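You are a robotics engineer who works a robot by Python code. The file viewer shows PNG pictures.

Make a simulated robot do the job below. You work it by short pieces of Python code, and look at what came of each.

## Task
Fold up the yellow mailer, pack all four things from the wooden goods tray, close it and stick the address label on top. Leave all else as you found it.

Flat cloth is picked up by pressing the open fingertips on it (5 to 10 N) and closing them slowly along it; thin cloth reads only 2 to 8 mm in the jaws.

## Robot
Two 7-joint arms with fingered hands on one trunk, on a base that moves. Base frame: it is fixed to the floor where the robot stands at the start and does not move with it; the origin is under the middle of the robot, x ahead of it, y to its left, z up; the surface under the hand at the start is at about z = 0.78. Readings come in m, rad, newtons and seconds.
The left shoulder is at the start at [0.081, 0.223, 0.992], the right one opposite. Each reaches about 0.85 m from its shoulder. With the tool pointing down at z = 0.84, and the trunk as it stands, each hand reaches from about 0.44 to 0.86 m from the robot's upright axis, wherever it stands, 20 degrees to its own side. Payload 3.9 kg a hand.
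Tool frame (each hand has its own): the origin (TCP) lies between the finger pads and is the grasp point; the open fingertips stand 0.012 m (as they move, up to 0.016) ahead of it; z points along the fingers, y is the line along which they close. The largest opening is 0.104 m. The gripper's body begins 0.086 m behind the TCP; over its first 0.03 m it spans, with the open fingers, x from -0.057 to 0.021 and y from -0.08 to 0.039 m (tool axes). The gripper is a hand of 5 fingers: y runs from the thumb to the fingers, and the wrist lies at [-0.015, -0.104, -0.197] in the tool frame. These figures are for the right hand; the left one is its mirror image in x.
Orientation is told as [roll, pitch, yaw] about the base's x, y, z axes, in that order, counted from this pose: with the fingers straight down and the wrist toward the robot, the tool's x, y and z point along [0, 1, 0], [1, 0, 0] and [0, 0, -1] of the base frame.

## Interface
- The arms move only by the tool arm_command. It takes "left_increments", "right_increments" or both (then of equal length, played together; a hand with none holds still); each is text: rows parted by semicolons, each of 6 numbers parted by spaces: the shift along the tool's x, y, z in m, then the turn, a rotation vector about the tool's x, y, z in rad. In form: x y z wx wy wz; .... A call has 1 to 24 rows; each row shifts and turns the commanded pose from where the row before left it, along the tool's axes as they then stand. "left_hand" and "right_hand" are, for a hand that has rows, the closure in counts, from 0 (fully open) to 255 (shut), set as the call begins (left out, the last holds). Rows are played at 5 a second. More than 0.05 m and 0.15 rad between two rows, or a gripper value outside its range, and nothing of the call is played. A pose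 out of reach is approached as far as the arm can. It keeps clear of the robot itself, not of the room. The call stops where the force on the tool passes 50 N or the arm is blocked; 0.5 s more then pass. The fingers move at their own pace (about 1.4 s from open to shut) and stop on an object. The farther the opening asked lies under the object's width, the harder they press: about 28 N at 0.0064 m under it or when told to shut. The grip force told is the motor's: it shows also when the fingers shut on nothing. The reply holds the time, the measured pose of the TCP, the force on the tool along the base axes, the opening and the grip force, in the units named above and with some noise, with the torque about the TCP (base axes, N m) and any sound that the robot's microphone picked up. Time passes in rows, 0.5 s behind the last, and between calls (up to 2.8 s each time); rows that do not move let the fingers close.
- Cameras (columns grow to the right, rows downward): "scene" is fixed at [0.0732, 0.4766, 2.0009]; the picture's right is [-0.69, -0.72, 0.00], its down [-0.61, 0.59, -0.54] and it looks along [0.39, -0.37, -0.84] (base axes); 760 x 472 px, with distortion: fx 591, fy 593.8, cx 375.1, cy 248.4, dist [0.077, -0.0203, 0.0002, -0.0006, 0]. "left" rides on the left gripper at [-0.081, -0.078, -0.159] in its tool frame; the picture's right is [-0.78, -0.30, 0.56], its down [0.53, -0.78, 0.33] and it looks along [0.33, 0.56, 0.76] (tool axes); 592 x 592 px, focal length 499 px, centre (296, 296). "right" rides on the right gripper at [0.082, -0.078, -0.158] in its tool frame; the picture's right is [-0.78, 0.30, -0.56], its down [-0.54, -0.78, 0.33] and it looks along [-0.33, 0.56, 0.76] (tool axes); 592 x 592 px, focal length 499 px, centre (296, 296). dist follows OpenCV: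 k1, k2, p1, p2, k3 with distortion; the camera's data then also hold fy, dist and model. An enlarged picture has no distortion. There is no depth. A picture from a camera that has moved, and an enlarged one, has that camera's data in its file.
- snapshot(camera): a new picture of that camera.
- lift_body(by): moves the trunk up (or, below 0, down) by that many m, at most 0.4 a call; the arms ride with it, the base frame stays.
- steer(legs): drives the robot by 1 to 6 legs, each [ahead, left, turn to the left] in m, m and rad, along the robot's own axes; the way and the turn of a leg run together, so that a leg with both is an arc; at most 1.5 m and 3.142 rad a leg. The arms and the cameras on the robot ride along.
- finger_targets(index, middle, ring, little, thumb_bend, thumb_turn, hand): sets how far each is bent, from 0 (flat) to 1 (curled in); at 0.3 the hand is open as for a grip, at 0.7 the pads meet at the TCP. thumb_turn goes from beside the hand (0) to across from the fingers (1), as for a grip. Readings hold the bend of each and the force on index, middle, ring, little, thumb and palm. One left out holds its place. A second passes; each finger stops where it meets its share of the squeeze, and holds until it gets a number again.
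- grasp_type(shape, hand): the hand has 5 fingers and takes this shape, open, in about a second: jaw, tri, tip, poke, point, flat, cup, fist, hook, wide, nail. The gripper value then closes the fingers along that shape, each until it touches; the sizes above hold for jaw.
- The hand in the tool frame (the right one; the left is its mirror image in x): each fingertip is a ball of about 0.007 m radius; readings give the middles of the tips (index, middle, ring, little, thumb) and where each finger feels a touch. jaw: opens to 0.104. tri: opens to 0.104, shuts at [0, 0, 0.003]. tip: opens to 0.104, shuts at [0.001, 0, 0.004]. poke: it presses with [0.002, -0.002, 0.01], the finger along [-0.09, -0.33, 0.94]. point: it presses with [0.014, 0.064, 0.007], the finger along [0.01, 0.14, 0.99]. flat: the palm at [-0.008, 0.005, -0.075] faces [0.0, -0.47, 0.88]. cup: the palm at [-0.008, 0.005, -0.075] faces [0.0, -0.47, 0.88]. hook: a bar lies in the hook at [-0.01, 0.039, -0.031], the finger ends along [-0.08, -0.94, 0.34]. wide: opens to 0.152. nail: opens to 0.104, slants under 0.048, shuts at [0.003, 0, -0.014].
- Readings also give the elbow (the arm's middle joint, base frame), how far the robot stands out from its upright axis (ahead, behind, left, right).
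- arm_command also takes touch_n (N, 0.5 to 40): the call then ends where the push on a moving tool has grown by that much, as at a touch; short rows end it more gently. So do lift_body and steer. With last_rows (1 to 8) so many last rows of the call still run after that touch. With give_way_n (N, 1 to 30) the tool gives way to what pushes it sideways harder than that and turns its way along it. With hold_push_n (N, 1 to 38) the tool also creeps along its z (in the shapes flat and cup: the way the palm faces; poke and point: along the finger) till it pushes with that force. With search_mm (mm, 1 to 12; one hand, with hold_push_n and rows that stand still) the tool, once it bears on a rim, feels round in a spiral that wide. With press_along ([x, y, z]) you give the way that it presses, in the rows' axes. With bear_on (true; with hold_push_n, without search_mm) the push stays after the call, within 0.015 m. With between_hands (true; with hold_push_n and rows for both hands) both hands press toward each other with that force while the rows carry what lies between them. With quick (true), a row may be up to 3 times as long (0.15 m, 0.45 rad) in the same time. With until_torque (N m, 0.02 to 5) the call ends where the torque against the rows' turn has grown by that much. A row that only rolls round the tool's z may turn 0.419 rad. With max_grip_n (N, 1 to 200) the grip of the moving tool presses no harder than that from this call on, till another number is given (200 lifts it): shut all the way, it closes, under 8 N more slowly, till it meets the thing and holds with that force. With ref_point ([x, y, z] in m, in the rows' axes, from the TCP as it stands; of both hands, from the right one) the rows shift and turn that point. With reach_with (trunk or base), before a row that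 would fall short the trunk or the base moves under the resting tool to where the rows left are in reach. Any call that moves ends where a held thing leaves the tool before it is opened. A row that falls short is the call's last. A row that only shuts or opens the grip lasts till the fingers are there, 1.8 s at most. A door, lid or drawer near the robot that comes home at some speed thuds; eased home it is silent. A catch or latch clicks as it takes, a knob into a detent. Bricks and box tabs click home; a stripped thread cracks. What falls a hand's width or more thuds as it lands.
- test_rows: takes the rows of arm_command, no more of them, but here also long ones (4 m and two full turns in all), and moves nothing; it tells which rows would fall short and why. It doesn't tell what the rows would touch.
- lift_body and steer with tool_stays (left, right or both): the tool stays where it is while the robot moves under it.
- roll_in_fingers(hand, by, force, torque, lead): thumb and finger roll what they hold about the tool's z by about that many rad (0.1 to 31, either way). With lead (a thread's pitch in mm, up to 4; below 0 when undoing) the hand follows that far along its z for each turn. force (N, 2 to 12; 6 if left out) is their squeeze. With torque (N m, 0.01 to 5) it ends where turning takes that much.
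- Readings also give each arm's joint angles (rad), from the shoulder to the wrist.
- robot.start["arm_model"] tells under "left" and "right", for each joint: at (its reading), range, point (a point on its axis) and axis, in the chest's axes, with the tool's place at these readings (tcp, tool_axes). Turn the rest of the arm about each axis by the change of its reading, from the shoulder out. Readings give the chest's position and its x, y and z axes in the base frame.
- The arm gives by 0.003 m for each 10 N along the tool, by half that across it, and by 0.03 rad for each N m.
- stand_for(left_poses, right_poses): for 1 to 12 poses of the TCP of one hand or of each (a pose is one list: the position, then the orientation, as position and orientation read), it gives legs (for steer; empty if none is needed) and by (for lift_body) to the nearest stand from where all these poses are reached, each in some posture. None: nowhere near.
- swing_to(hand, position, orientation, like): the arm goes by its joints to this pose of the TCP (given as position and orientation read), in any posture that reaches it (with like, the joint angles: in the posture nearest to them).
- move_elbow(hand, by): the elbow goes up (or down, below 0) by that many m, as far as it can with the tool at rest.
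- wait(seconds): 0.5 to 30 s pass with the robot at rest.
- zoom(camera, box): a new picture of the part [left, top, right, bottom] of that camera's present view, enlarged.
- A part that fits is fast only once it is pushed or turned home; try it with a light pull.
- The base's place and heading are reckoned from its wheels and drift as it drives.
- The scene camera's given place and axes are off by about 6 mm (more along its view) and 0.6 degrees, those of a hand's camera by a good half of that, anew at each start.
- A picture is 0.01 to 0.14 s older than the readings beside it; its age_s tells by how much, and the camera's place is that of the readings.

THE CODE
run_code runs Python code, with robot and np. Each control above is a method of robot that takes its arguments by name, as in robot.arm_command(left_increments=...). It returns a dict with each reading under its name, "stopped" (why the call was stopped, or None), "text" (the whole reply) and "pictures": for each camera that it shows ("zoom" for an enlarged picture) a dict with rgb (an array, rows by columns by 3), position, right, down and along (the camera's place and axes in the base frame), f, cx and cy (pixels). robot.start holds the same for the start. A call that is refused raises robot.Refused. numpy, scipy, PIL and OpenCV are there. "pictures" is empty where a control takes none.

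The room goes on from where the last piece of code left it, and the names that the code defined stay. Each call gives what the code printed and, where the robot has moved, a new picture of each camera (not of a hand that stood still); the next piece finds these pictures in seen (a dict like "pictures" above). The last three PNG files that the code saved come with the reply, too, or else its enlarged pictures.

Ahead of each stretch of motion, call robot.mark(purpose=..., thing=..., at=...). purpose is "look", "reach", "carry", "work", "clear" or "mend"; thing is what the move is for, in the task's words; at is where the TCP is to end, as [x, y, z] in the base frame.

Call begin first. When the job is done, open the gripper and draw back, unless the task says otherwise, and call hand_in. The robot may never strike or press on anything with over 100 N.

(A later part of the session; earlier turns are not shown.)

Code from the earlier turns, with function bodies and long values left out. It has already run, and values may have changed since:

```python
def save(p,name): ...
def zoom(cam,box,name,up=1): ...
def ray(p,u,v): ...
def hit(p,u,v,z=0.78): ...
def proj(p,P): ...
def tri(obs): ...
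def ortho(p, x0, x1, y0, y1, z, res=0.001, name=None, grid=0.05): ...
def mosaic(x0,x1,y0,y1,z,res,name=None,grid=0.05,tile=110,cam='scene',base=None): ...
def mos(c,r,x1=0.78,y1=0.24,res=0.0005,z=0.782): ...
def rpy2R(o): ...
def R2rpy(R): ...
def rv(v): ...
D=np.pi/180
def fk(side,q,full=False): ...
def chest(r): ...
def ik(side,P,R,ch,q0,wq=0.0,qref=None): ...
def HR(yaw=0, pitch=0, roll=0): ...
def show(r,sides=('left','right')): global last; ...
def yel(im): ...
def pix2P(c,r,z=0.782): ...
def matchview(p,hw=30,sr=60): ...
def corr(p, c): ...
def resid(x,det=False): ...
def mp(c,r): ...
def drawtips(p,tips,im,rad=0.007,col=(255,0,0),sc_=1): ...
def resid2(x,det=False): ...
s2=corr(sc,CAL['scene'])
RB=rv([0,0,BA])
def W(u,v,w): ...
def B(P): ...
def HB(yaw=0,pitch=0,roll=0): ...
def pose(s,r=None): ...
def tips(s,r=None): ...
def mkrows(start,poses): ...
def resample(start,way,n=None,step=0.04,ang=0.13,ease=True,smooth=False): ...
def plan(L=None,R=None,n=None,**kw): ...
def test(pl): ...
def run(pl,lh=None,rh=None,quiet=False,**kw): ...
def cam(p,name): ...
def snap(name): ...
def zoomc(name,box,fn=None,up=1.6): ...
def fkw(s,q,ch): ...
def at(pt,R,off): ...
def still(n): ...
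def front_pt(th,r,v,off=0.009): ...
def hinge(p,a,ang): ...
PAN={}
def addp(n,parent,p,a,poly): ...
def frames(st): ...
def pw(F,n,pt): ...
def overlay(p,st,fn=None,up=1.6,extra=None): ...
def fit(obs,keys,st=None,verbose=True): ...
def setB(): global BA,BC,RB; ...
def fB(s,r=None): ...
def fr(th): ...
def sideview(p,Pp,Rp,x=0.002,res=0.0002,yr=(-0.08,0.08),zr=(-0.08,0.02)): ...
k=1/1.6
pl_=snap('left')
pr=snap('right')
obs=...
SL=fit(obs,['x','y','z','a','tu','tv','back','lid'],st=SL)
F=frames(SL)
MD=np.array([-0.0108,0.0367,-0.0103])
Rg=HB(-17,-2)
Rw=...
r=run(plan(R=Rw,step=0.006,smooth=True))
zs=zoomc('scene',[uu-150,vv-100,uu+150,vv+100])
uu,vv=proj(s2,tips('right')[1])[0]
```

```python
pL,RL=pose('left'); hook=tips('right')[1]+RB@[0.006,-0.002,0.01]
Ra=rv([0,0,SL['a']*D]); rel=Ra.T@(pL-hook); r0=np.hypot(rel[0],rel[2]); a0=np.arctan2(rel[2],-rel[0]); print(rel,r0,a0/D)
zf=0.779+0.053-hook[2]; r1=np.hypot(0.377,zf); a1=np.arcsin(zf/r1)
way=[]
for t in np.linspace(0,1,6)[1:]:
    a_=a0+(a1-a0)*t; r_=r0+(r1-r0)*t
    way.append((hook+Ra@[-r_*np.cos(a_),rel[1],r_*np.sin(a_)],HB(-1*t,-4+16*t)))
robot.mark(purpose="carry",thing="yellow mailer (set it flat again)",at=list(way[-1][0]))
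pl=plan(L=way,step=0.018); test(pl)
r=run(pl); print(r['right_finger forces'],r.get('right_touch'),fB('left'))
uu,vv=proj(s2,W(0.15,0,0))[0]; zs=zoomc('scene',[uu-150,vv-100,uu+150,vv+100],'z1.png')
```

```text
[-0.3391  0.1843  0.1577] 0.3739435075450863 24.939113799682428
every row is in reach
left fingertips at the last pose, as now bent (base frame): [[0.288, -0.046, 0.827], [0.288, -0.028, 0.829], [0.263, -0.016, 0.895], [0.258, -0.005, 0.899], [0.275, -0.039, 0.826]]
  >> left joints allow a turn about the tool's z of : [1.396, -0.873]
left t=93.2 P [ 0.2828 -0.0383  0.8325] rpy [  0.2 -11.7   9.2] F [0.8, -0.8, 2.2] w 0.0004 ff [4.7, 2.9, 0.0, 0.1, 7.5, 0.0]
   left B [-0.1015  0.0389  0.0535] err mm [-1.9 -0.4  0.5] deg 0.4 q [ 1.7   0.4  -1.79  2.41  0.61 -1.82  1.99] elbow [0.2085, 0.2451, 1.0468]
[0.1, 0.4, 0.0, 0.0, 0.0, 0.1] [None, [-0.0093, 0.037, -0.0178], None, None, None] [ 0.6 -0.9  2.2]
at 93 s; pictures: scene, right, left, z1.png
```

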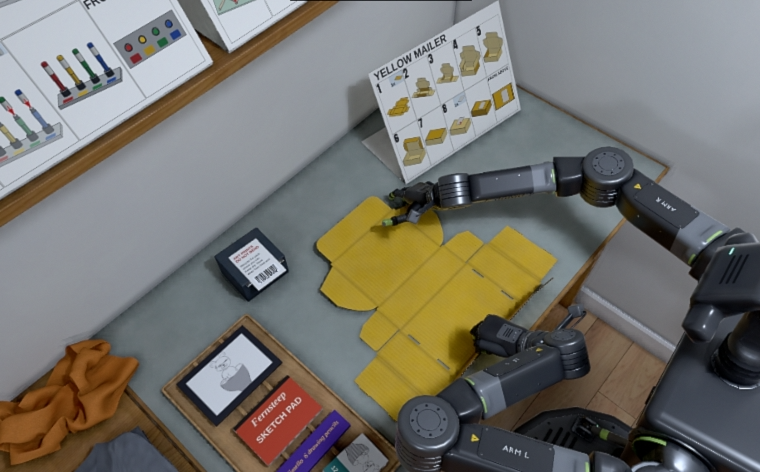

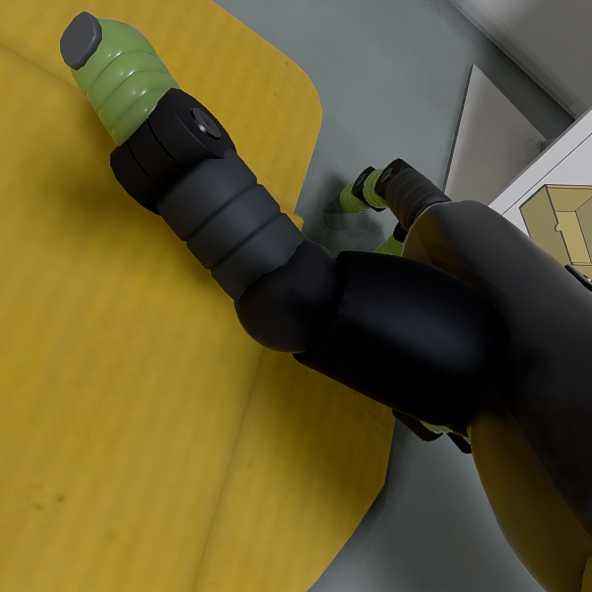

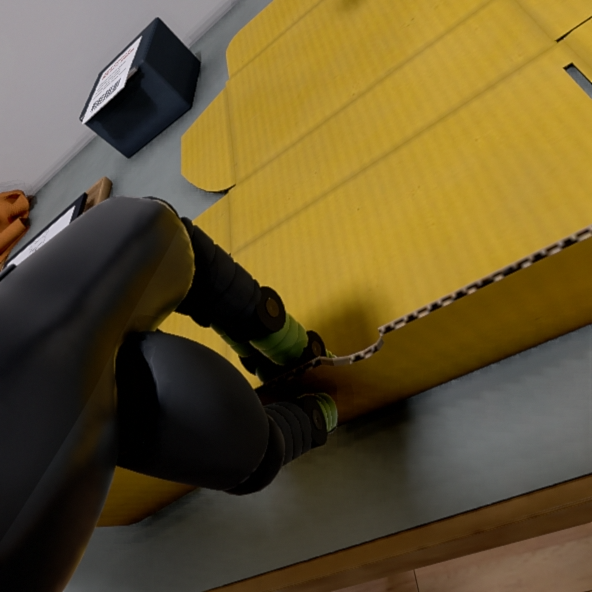

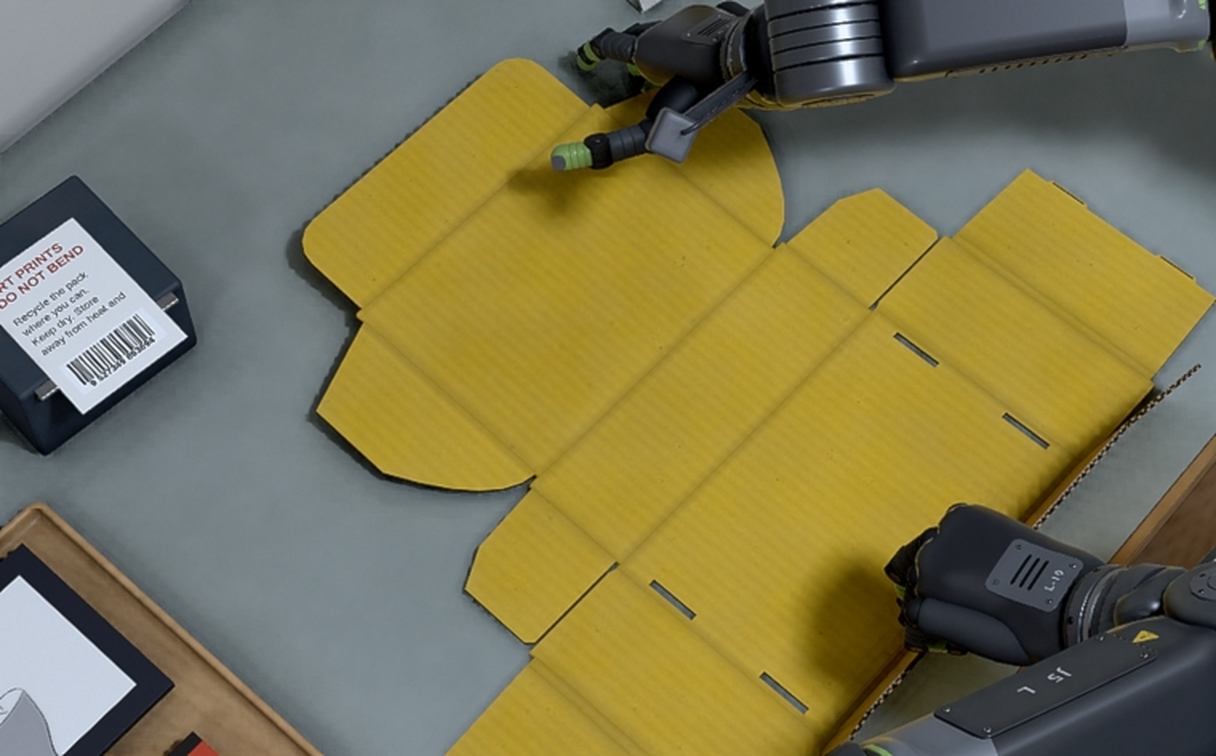

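```python
obs=[(zs,'floor',(.042,-.115),(916*k,349*k)),(zs,'floor',(-.042,-.115),(1026*k,430*k)),(zs,'floor',(-.042,.115),(784*k,692*k)),(zs,'floor',(.042,.115),(672*k,599*k)),(zs,'back',(.153,.111),(536*k,477*k)),(zs,'back',(.153,-.111),(775*k,247*k)),(zs,'dustL',(.2784,.174),(317*k,411*k)),(zs,'lid',(.3077,.111),(357*k,316*k)),(zs,'innerR',(.0733,-.2723),(1030*k,169*k))]
ST=fit(obs,['x','y','a','back','lid']); setB()
pL,RL=pose('left'); print(B(pL),B(tips('right'))); 
g=(W(-0.003,0.04,0.02),HB(-48,0))
robot.mark(purpose="reach",thing="yellow mailer (hold its floor down)",at=list(g[0]))
r=show(robot.arm_command(left_increments=still(2),left_hand=185,max_grip_n=15),['left'])
pL,RL=pose('left')
r=run(plan(L=[(pL-RL[:,2]*0.02,RL),(W(-0.088,0.036,0.098),HB(0,8))],step=0.03,ease=False))
way=[(W(-0.06,0.038,0.103),HB(-14,5)),(W(-0.015,0.04,0.08),HB(-35,2)),g]
r=run(plan(L=way,smooth=True),lh=255,max_grip_n=15); print(B(tips('left')))
robot.mark(purpose="work",thing="yellow mailer (hold its floor down)",at=list(g[0]-[0,0,0.009]))
r=show(robot.arm_command(left_increments="0 0 0.004 0 0 0; 0 0 0.002 0 0 0; "+still(4),hold_push_n=12,bear_on=True)); print(B(tips('left'))[[0,1,4]],r.get('right_touch'))
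uu,vv=proj(s2,W(0.15,0,0))[0]; zs=zoomc('scene',[uu-150,vv-100,uu+150,vv+100]); overlay(zs,ST,'z1.png')
```

```text
{'x': 0.3718, 'y': -0.0682, 'a': 2.0409, 'back': 2.588, 'lid': 1.9391} res mm [ 0.5 -0.1  0.3  0.2 -0.8  0.3 -0.2  0.2  1.  -0.6  0.6  0.6 -0.3  0.1 -0.  -0.  -1.  -0.6]
[-0.0879  0.033   0.0535] [[ 0.3384 -0.1347  0.0166]
 [ 0.2853 -0.1485  0.0106]
 [ 0.2388 -0.1554  0.0646]
 [ 0.2374 -0.1683  0.068 ]
 [ 0.2638 -0.0301  0.0863]]
  >> left joints allow a turn about the tool's z of : [1.396, -0.873]
left t=94.9 P [ 0.2838 -0.0384  0.8308] rpy [  0.3 -11.7   9.2] F [0.4, 0.4, 0.2] w 0.0284 ff [0.0, 0.0, 0.0, 0.0, 0.0, 0.1]
  >> left joints allow a turn about the tool's z of : [4.538, -1.222]
left t=96.0 P [ 0.2838 -0.0332  0.8775] rpy [-0.3 -8.1  1.8] F [-0.3, 0.5, -0.2] w 0.0284 ff [0.0, 0.1, 0.1, 0.1, 0.0, 0.0]
   left B [-0.0867  0.0381  0.0985] err mm [1.2 2.1 0.5] deg 0.4 q [ 1.81  0.52 -1.66  2.44  0.82 -1.67  1.8 ] elbow [0.1887, 0.2778, 1.082]
  >> left joints allow a turn about the tool's z of : [3.142, -2.618]
left t=98.2 P [ 0.3664 -0.0274  0.7972] rpy [  0.3   0.2 -45.8] F [0.0, 0.0, 0.8] w 0.0002 ff [0.1, 0.1, 0.0, 0.0, 0.0, 0.0]
   left B [-0.0039  0.0409  0.0182] err mm [-1.   0.9 -1.8] deg 0.4 q [ 1.71  0.68 -1.76  1.95  1.2  -0.8   0.47] elbow [0.1563, 0.3156, 1.0544]
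[[-0.0071  0.0335  0.0142]
 [ 0.0045  0.0453  0.0156]
 [ 0.0099  0.0625  0.0819]
 [ 0.0191  0.0705  0.0862]
 [-0.0055  0.0436  0.0163]]
  >> left joints allow a turn about the tool's z of : [3.142, -2.618]
left t=99.6 P [ 0.3654 -0.0266  0.7949] rpy [  0.2   0.  -45.7] F [-1.9, 0.6, 10.3] w 0.0002 ff [0.0, 0.0, 0.0, 0.0, 0.0, 0.0]
right t=99.6 P [ 0.6261 -0.1916  0.7811] rpy [ 0.1  1.9 -6.9] F [0.2, 1.3, -0.5] w 0.1318 ff [0.0, 0.8, 0.0, 0.0, 0.0, 0.0]
[[-0.0098  0.0347  0.0135]
 [ 0.0035  0.0462  0.0133]
 [-0.0065  0.0444  0.014 ]] [None, [-0.0101, 0.038, -0.0172], None, None, None]
at 100 s; pictures: scene, left, z1.png
```

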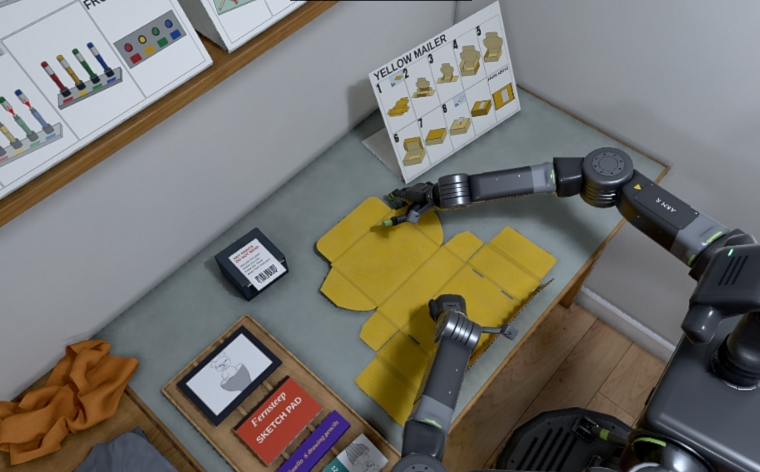

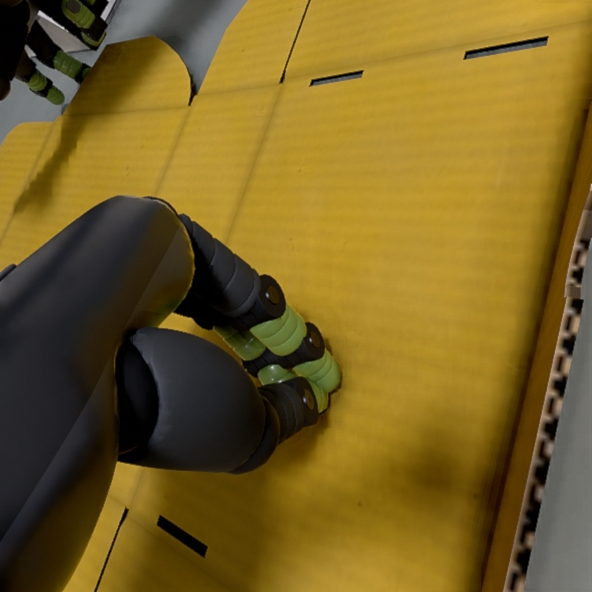

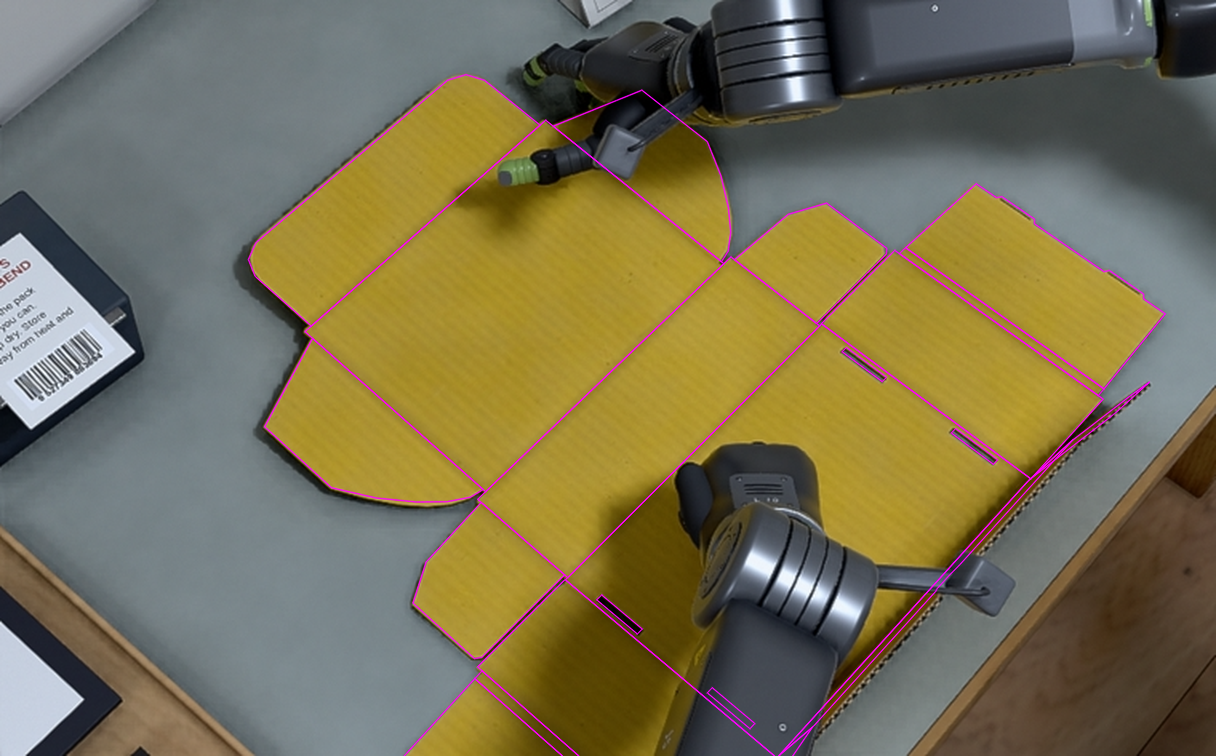

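```python
def back_pt(be,r,v): return (0.08+r*np.cos(be*D),v,0.0015+r*np.sin(be*D))
def lidway(bs): return [at(back_pt(be,np.interp(be,[2.5,20,105],[0.2053,0.2015,0.189]),-0.1485),HB(np.interp(be,[25,90],[-9,28]),np.interp(be,[2.5,60],[-2,0])),MD) for be in bs]
robot.mark(purpose="work",thing="back wall of the yellow mailer (fold up by the lid panel)",at=list(lidway([105])[0][0]))
test({'right':lidway(np.arange(10,106,8))})
r=run(plan(R=lidway([8,15,22,30,38,45]),step=0.018)); print(fB('right'),r.get('right_touch'),r['right_finger forces'],fB('left'),r['right_fingertips'])
zs=zoomc('scene',[uu-150,vv-110,uu+150,vv+90]); overlay(zs,{**ST,'back':40,'lid':10},'z1.png')
```

```text
every row is in reach
right fingertips at the last pose, as now bent (base frame): [[0.464, -0.17, 0.976], [0.431, -0.213, 0.968], [0.398, -0.249, 1.021], [0.404, -0.261, 1.024], [0.337, -0.137, 1.042]]
  >> right joints allow a turn about the tool's z of : [1.745, -1.745]
right t=102.1 P [ 0.5595 -0.1983  0.9096] rpy [0.1 0.7 4.5] F [2.1, 0.3, -0.1] w 0.1318 ff [0.1, 1.9, 0.0, 0.1, 0.0, 0.0]
   right B [ 0.1829 -0.1367  0.1306] err mm [ 0.2  2.5 -0.8] deg 0.2 q [ 1.86  0.59 -1.63  1.48  1.14 -1.24  1.04] elbow [0.286, -0.4731, 1.1022]
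[ 2.1  0.2 -0.1] [None, [-0.0098, 0.0348, -0.0135], None, None, None] [0.1, 1.9, 0.0, 0.1, 0.0, 0.0] [-1.6  0.8 11.7] [[0.0113, 0.0864, -0.019], [-0.0106, 0.0388, -0.0108], [-0.0248, -0.01, -0.0627], [-0.0377, -0.0095, -0.0662], [0.1029, -0.0056, -0.0844]]
at 102 s; pictures: scene, right, z1.png
```

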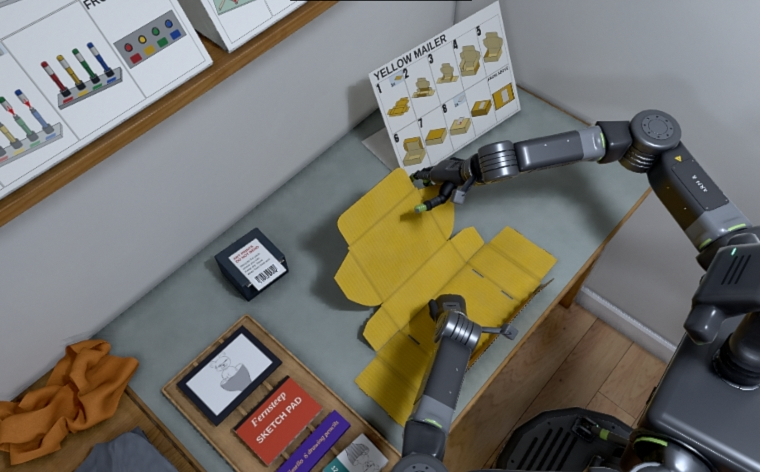

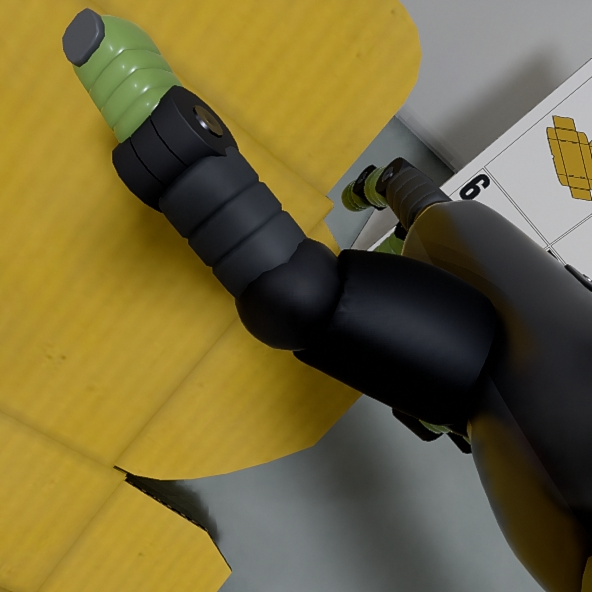

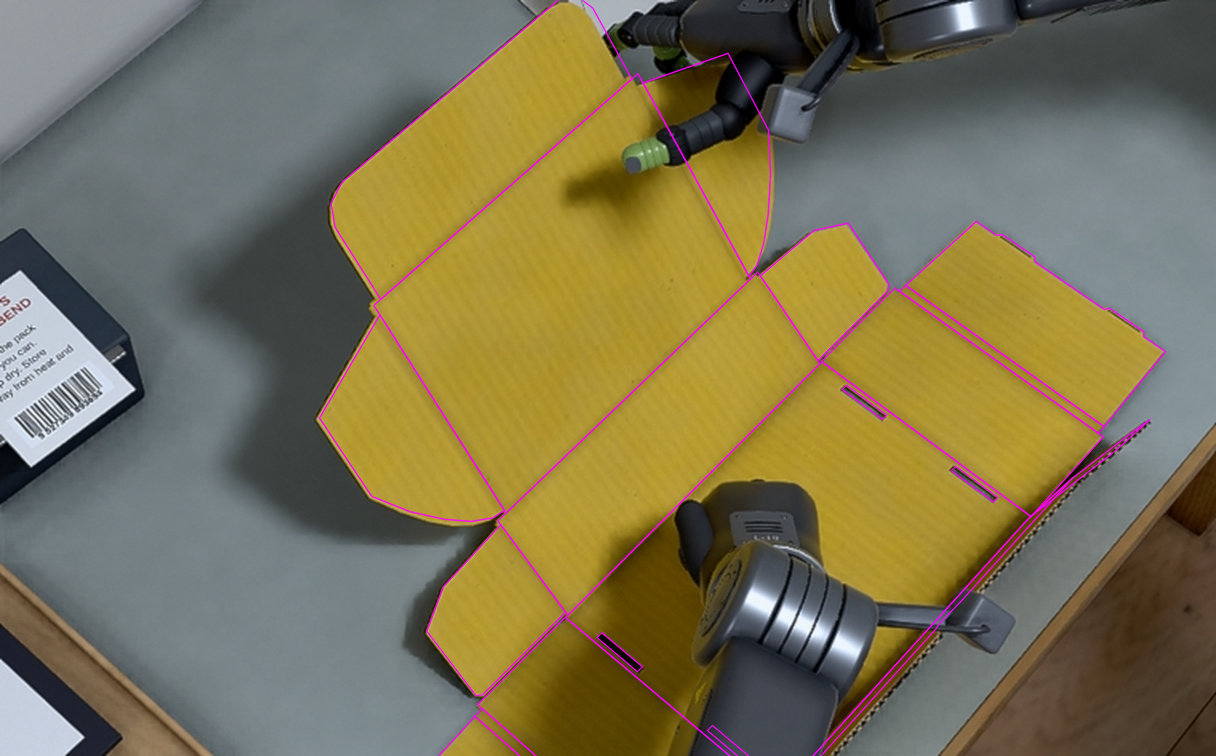

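```python
def lidway(bs): return [at(back_pt(be,np.interp(be,[45,105],[0.198,0.191]),-0.147),HB(np.interp(be,[25,90],[-9,28]),np.interp(be,[2.5,60],[-2,0])),MD) for be in bs]
r=run(plan(R=lidway([52,60,68,76,84,92,98,104]),step=0.018)); print(fB('right'),r.get('right_touch'),r['right_finger forces'],fB('left'))
uu,vv=proj(s2,W(0.05,0,0.1))[0]; zs=zoomc('scene',[uu-130,vv-110,uu+130,vv+100]); overlay(zs,{**ST,'back':100,'lid':10},'z1.png')
```

```text
>> right joints allow a turn about the tool's z of : [2.618, -3.665]
right t=105.8 P [ 0.3744 -0.2238  0.9558] rpy [-0.3 -0.1 29.9] F [0.8, -0.7, 1.9] w 0.1318 ff [0.1, 1.2, 0.0, 0.1, 0.1, 0.1]
   right B [-0.0029 -0.1556  0.1768] err mm [ 0.8 -0.9  0.2] deg 0.4 q [ 1.97  0.97 -1.52  2.19  1.33 -1.28  0.91] elbow [0.2172, -0.5794, 1.1152]
[ 0.8 -0.7  1.9] [None, [-0.0065, 0.0336, -0.0035], None, None, None] [0.1, 1.2, 0.0, 0.1, 0.1, 0.1] [-1.9  0.9 12.6]
at 106 s; pictures: scene, right, z1.png
```

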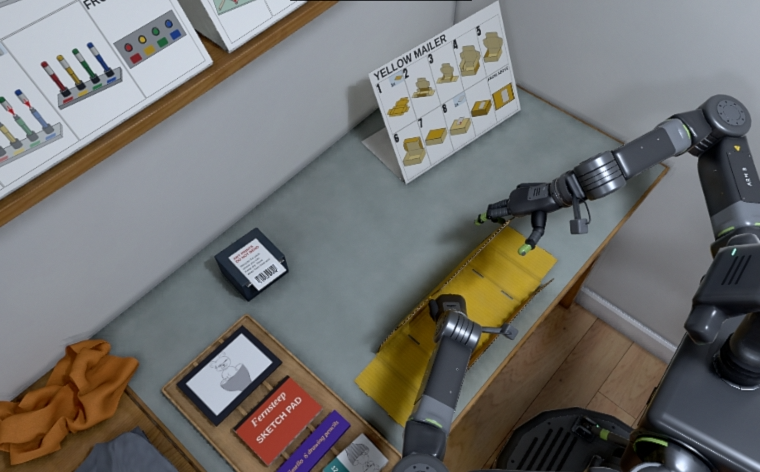

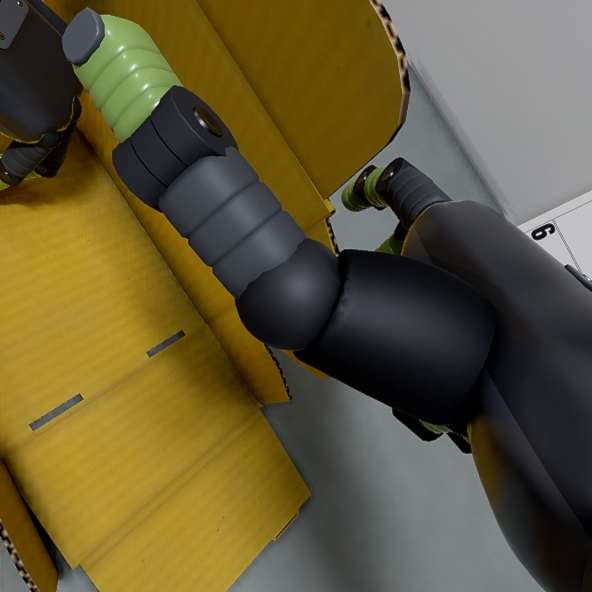

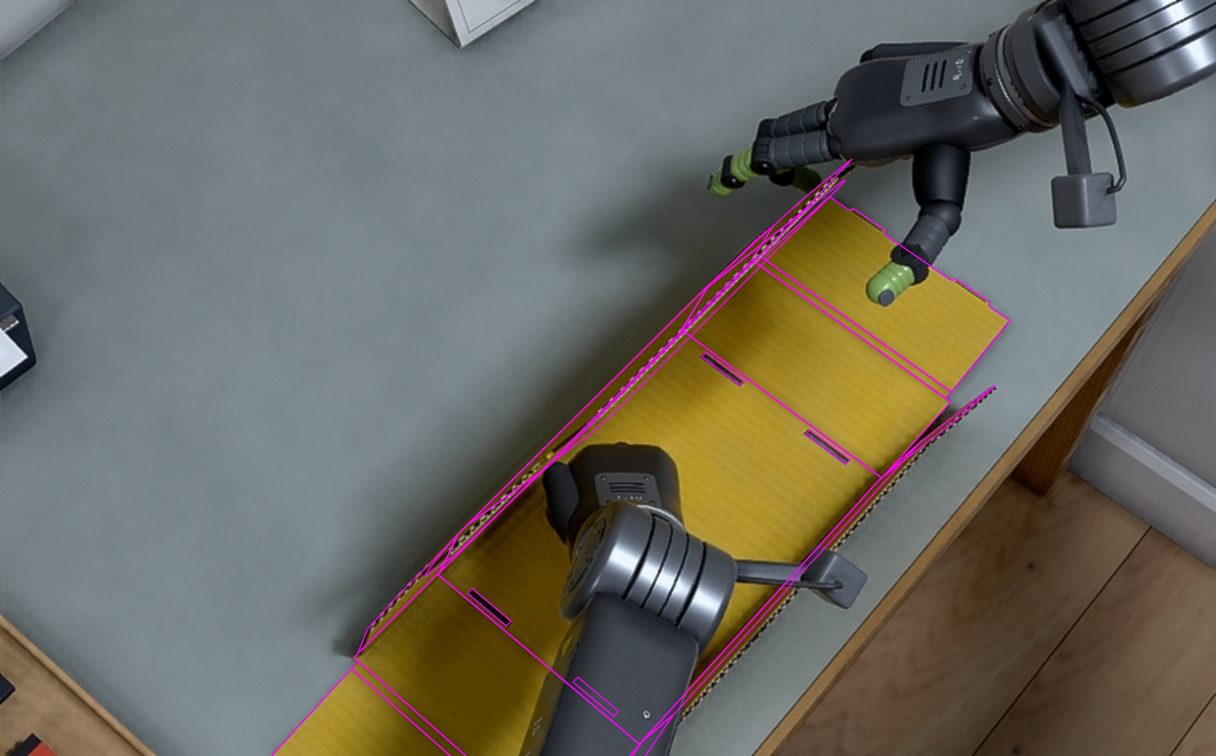

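```python
def lidway(bs,yaw=28): return [at(back_pt(be,np.interp(be,[45,105,145],[0.198,0.191,0.186]),-0.147),HB(yaw,0),MD) for be in bs]
robot.mark(purpose="work",thing="back wall of the yellow mailer (ease it back while the hold is shifted)",at=list(lidway([54])[0][0]))
r=run(plan(R=lidway([94,84,74,64,54]),step=0.03)); print(r['right_finger forces'],r.get('right_touch'))
pL,RL=pose('left'); g=(W(-0.03,0.213,0.022),HB(-88,14))
robot.mark(purpose="reach",thing="yellow mailer (hold its left side panel down)",at=list(g[0]))
pl=plan(L=[(pL+[0,0,0.018],RL),(W(-0.015,0.11,0.04),HB(-66,6)),(W(-0.028,0.2,0.036),HB(-85,13)),g],smooth=True); test(pl)
r=run(pl); print(r['right_finger forces'])
robot.mark(purpose="work",thing="yellow mailer (hold it down)",at=list(g[0]-[0,0,0.007]))
r=show(robot.arm_command(left_increments="0 0 0.003 0 0 0; "+still(4),hold_push_n=18,bear_on=True)); print(B(tips('left'))[[0,1,4]])
uu,vv=proj(s2,W(0.07,0.02,0.06))[0]; zs=zoomc('scene',[uu-140,vv-110,uu+140,vv+100]); overlay(zs,{**ST,'back':53,'lid':3},'z1.png')
```

```text
>> right joints allow a turn about the tool's z of : [2.443, -1.571]
right t=107.8 P [ 0.5338 -0.2179  0.9284] rpy [ 0.  -0.1 30. ] F [-0.2, -0.2, 0.2] w 0.1318 ff [0.0, 0.4, 0.0, 0.0, 0.0, 0.0]
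   right B [ 0.1566 -0.1554  0.1494] err mm [-1.7 -0.8 -1.1] deg 0.1 q [ 1.88  0.75 -1.58  1.57  1.38 -1.09  0.51] elbow [0.2656, -0.5209, 1.0973]
[0.0, 0.4, 0.0, 0.0, 0.0, 0.0] [None, [-0.0084, 0.0321, -0.0142], None, None, None]
every row is in reach
left fingertips at the last pose, as now bent (base frame): [[0.327, 0.14, 0.793], [0.344, 0.14, 0.793], [0.358, 0.165, 0.858], [0.37, 0.168, 0.862], [0.334, 0.145, 0.793]]
  >> left joints allow a turn about the tool's z of : [2.094, -0.873]
left t=109.9 P [0.3329 0.1446 0.7962] rpy [ -0.2 -14.  -86.3] F [0.6, -0.1, 0.2] w 0.0002 ff [0.0, 0.0, 0.0, 0.0, 0.1, 0.1]
   left B [-0.0313  0.214   0.0172] err mm [-1.3  1.  -4.8] deg 0.5 q [ 1.43  1.05 -1.46  1.58  2.31 -1.14 -1.39] elbow [0.0519, 0.3864, 1.009]
[0.2, 0.3, 0.1, 0.0, 0.0, 0.0]
  >> left joints allow a turn about the tool's z of : [2.094, -0.873]
left t=111.5 P [0.3347 0.1443 0.7948] rpy [ -0.2 -13.9 -86. ] F [-3.2, 5.6, 14.9] w 0.0002 ff [0.0, 0.0, 0.0, 0.0, 32.7, 0.0]
right t=111.5 P [ 0.5333 -0.2175  0.9282] rpy [-0.1 -0.1 30. ] F [-0.3, 0.2, -0.6] w 0.134 ff [0.0, 0.2, 0.0, 0.0, 0.1, 0.0]
[[-0.037   0.2091  0.0125]
 [-0.0202  0.211   0.0138]
 [-0.0295  0.2154  0.0146]]
at 111 s; pictures: scene, right, left, z1.png
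```

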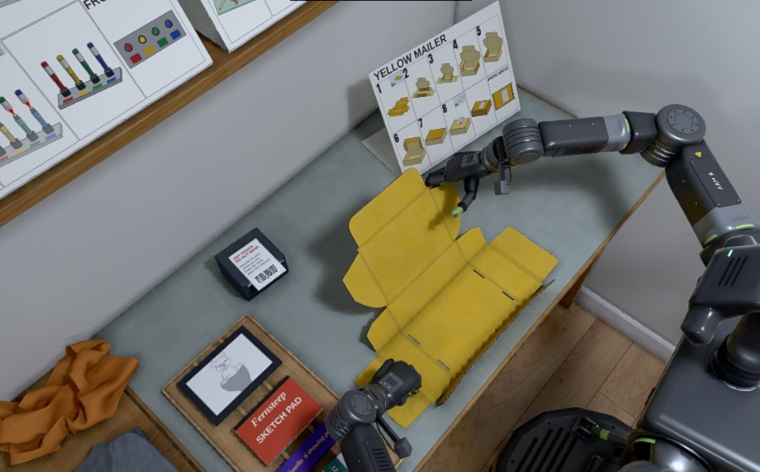

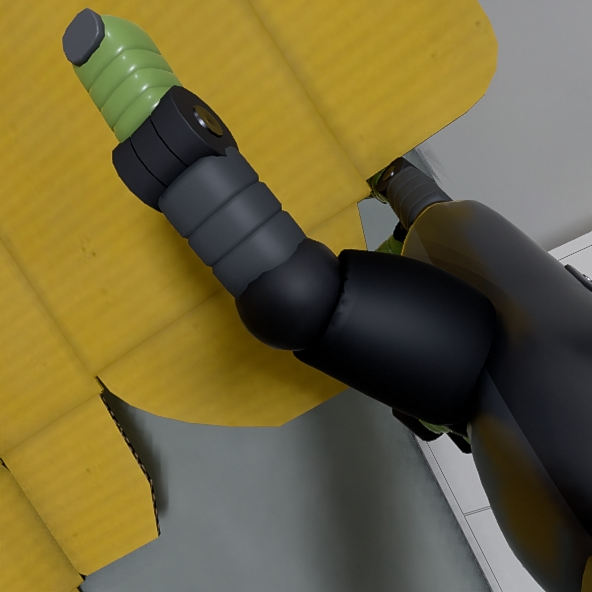

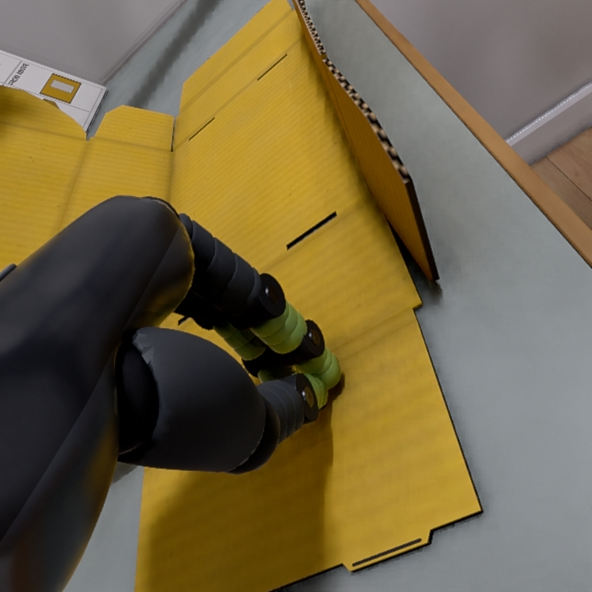

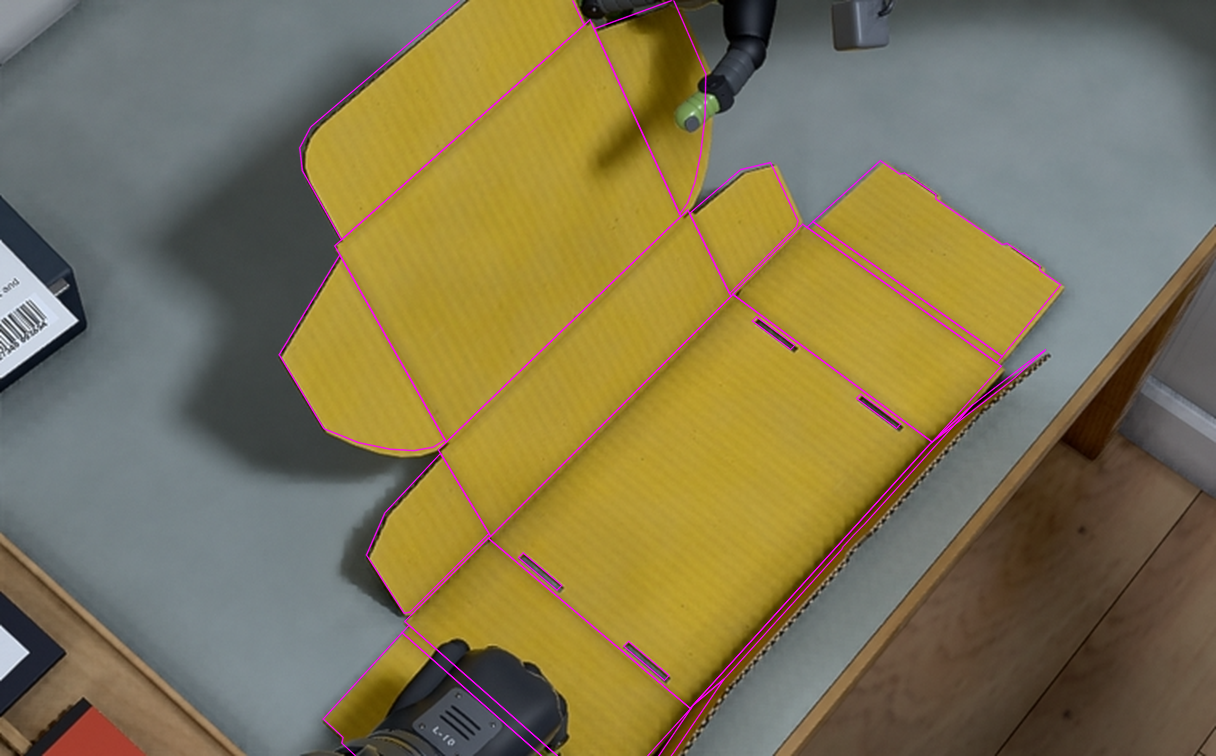

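```python
def lidway(bs): return [at(back_pt(be,np.interp(be,[45,105,146],[0.198,0.191,0.186]),-0.147),HB(np.interp(be,[95,140],[28,54]),0),MD) for be in bs]
robot.mark(purpose="work",thing="back wall of the yellow mailer (crease it)",at=list(lidway([144])[0][0]))
pl=plan(R=lidway([62,72,82,92,102,110,118,126]),step=0.022); test(pl); test({'right':lidway([80,110,130,146])})
r=run(pl); print(fB('right'),r.get('right_touch'),r['right_finger forces'],fB('left'),r['left_finger forces'])
uu,vv=proj(s2,W(0.0,0.02,0.08))[0]; zs=zoomc('scene',[uu-140,vv-110,uu+140,vv+100]); overlay(zs,{**ST,'back':122,'lid':8},'z1.png')
```

```text
every row is in reach
right fingertips at the last pose, as now bent (base frame): [[0.368, -0.161, 0.945], [0.347, -0.217, 0.933], [0.326, -0.262, 0.986], [0.336, -0.271, 0.989], [0.234, -0.173, 1.008]]
every row is in reach
right fingertips at the last pose, as now bent (base frame): [[0.317, -0.16, 0.897], [0.304, -0.219, 0.885], [0.289, -0.266, 0.938], [0.3, -0.273, 0.941], [0.185, -0.191, 0.959]]
  >> right joints allow a turn about the tool's z of : [2.793, -3.665]
right t=115.1 P [ 0.3146 -0.2387  0.9231] rpy [ 0.4 -0.3 48. ] F [-0.4, 0.4, 1.2] w 0.1344 ff [0.0, 0.9, 0.0, 0.1, 0.0, 0.1]
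   right B [-0.0632 -0.1684  0.1441] err mm [ 0.9 -2.5  0.4] deg 0.5 q [ 1.94  1.15 -1.54  2.36  1.44 -1.1   0.6 ] elbow [0.1741, -0.6152, 1.0891]
[-0.4  0.4  1.2] [None, [-0.0062, 0.0326, -0.0028], None, None, None] [0.0, 0.9, 0.0, 0.1, 0.0, 0.1] [ 0.4  3.4 17.7] [0.1, 0.1, 0.0, 0.1, 33.6, 0.0]
at 115 s; pictures: scene, right, z1.png
```

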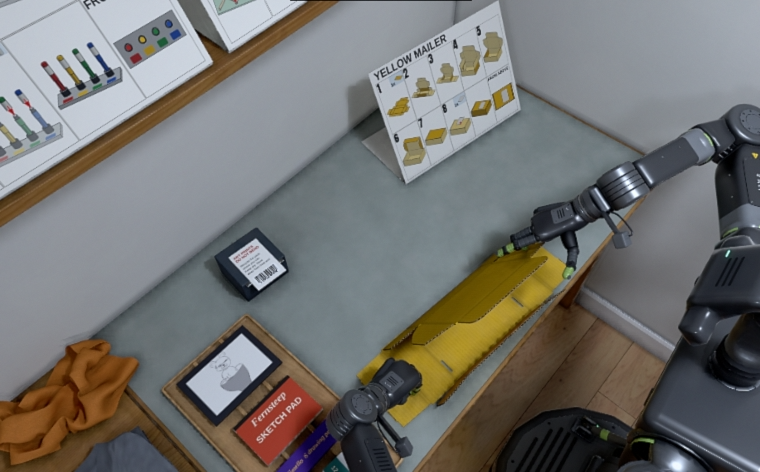

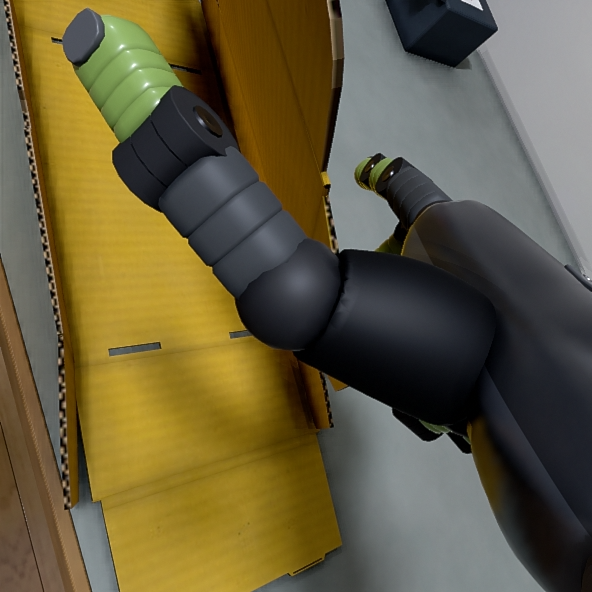

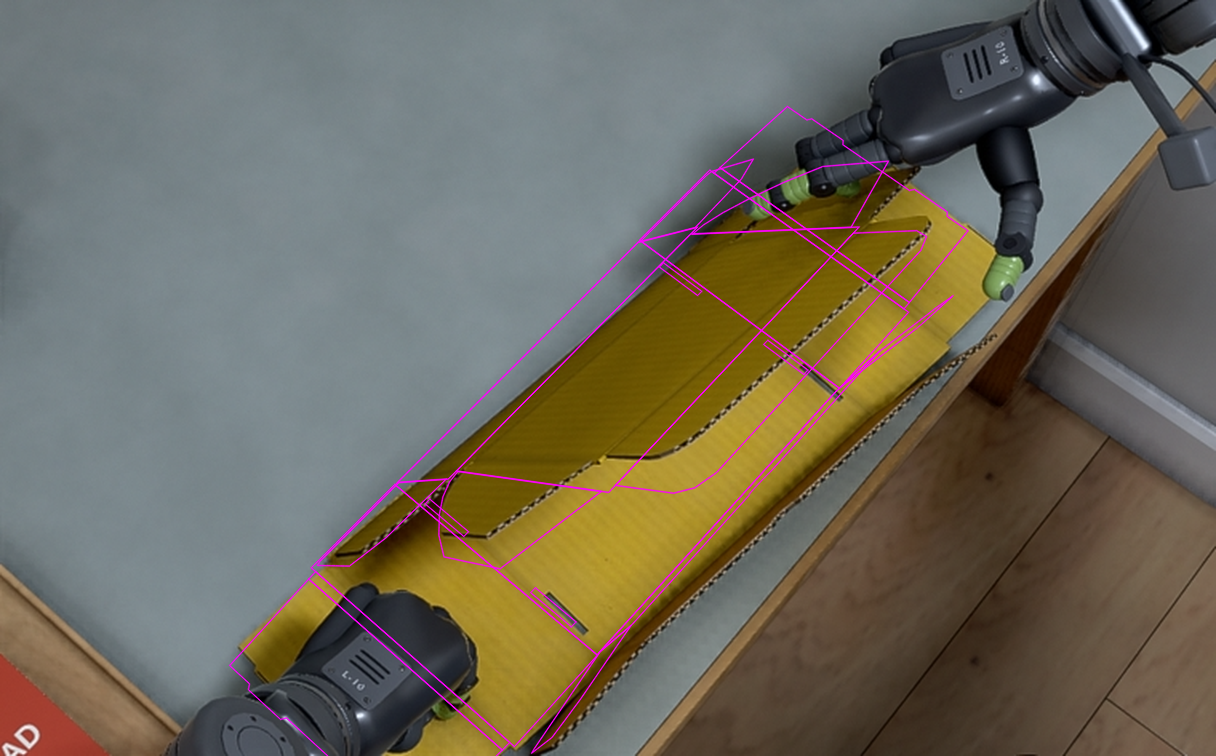

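```python
pr=cam(seen['right'],'right'); pl_=snap('left')
obs=[(zs,'floor',(-.042,-.115),(822*k,382*k)),(zs,'floor',(-.042,.115),(566*k,612*k)),(zs,'sideR',(-.0803,-.195),(948*k,346*k)),(zs,'innerL',(.0733,.2723),(238*k,648*k)),(zs,'lid',(.3077,.111),(602*k,459*k)),(zs,'dustL',(.2784,.174),(488*k,536*k)),(zs,'ebL',(.1345,.1926),(355*k,554*k)),(pr,'floor',(-.042,-.115),(135,349)),(pr,'innerR',(.0733,-.2723),(341,546)),(pr,'sideR',(-.0803,-.195),(93,501)),(pr,'lid',(.3077,-.111),(326,179)),(pr,'ebR',(.1345,-.1926),(328,428))]
ST=fit(obs,['x','y','a','back','lid'],st={**ST,'back':112,'lid':8,'a':-4}); setB(); overlay(zs,ST,'z1.png'); overlay(pl_,ST,'z2.png')
m=B(tips('right'))[1]; print(m,np.hypot(m[0]-.08,m[2]),np.arctan2(m[2],m[0]-.08)/D, B(tips('left'))[4])
# the table's front edge (outer lip) in the base frame
pe=[hit(pr,0,255,0.779),hit(pr,78,590,0.779)]; print(pe,[B(p) for p in pe])
E0=mp(1200,1061); E1=mp(100,1137); print(E0,E1,B(E0),B(E1))
```

```text
{'x': 0.3535, 'y': -0.0728, 'a': -2.752, 'back': 118.9203, 'lid': 2.9351} res mm [-0.6  0.6 -0.8  1.8  1.4  0.8 -0.3 -0.4 -3.9  2.4 -2.   1.1  2.8 -0.1  0.   1.2  0.2 -0.6  0.2  1.1  0.5  4.2  1.3  0.3]
[ 0.0018 -0.146   0.1554] 0.17397953887235493 116.71682027526384 [-0.0298  0.2124  0.0131]
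[array([ 0.2437, -0.115 ,  0.779 ]), array([ 0.2484, -0.3018,  0.779 ])] [array([-0.1076, -0.0473,  0.    ]), array([-0.094 , -0.2338,  0.    ])]
[ 0.2562 -0.3491  0.7803] [0.2245 0.1958 0.7803] [-0.0839 -0.2806  0.0013] [-0.1417  0.2622  0.0013]
at 115 s; pictures: z1.png, z2.png
```

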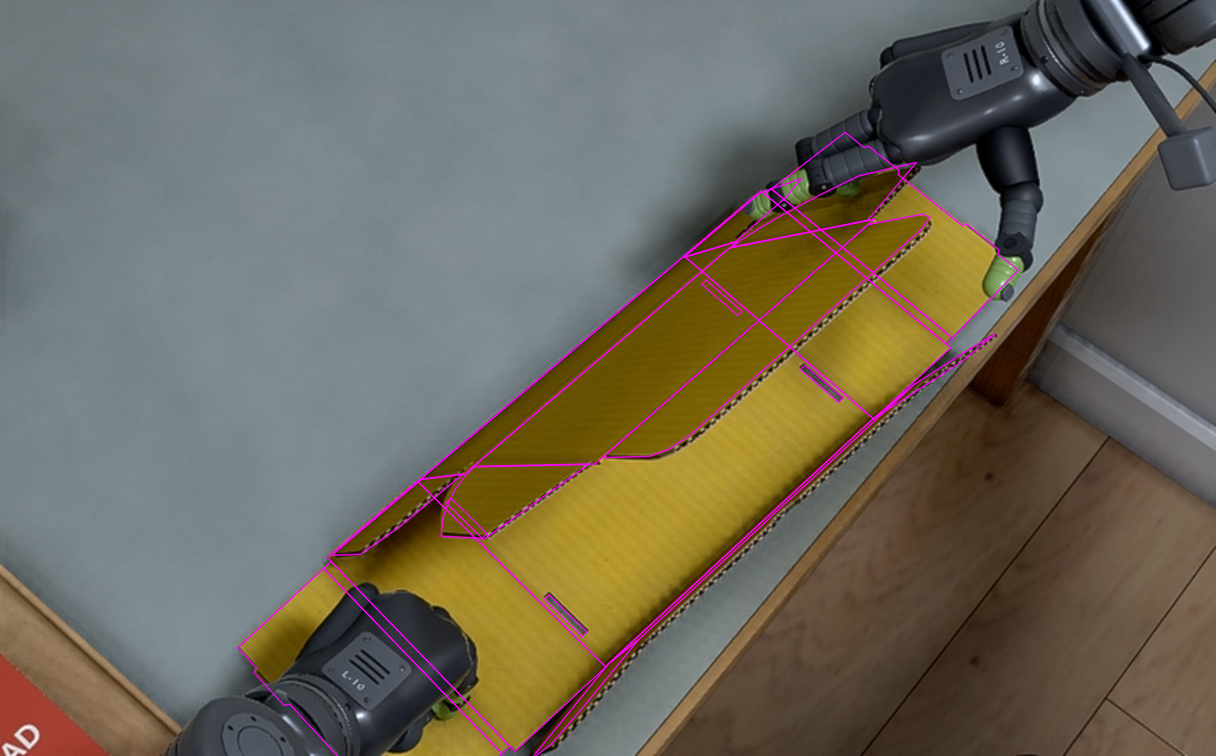

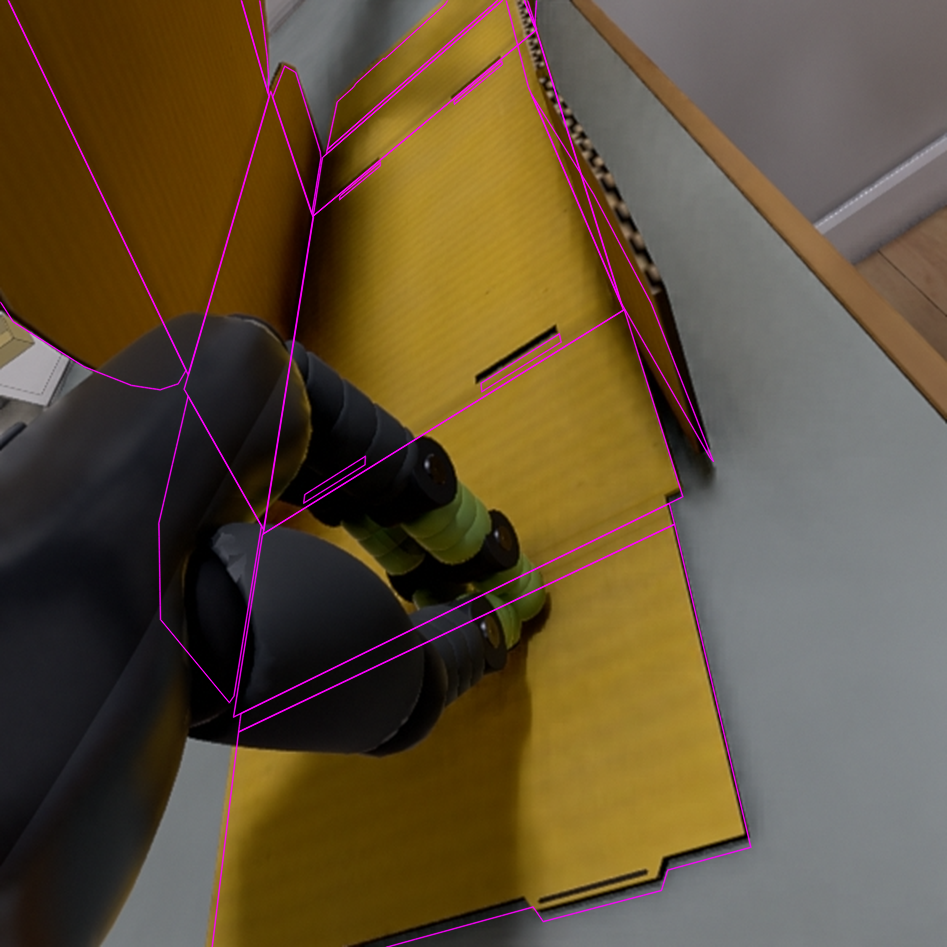

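```python
def lidway(bs): return [at(back_pt(be,np.interp(be,[117,142],[0.174,0.162]),-0.146),HB(np.interp(be,[117,142],[51,60]),0),MD) for be in bs]
pl=plan(R=lidway([123,129,135,142]),step=0.014); test(pl)
r=run(pl); print(fB('right'),r.get('right_touch'),r['right_finger forces'],fB('left'),r['left_finger forces'])
uu,vv=proj(s2,W(0.0,0.02,0.08))[0]; zs=zoomc('scene',[uu-140,vv-110,uu+140,vv+100]); overlay(zs,{**ST,'back':138,'lid':8},'z1.png')
```

```text
every row is in reach
right fingertips at the last pose, as now bent (base frame): [[0.312, -0.153, 0.895], [0.299, -0.216, 0.881], [0.285, -0.262, 0.933], [0.296, -0.269, 0.936], [0.18, -0.19, 0.954]]
  >> right joints allow a turn about the tool's z of : [0.0, -3.84]
right t=116.9 P [ 0.2699 -0.2403  0.871 ] rpy [-0.3 -0.1 57.2] F [0.5, 0.8, 3.1] w 0.1344 ff [0.0, 2.3, 0.1, 0.1, 0.0, 0.0]
   right B [-0.0755 -0.1713  0.092 ] err mm [-0.   1.1  1.1] deg 0.4 q [ 1.82  1.23 -1.6   2.5   1.33 -1.    0.5 ] elbow [0.1564, -0.6303, 1.0675]
[0.5 0.8 3.1] [None, [-0.0054, 0.0335, -0.004], None, None, None] [0.0, 2.3, 0.1, 0.1, 0.0, 0.0] [ 0.5  2.9 16.7] [0.1, 0.1, 0.1, 0.1, 33.0, 0.0]
at 117 s; pictures: scene, right, z1.png
```

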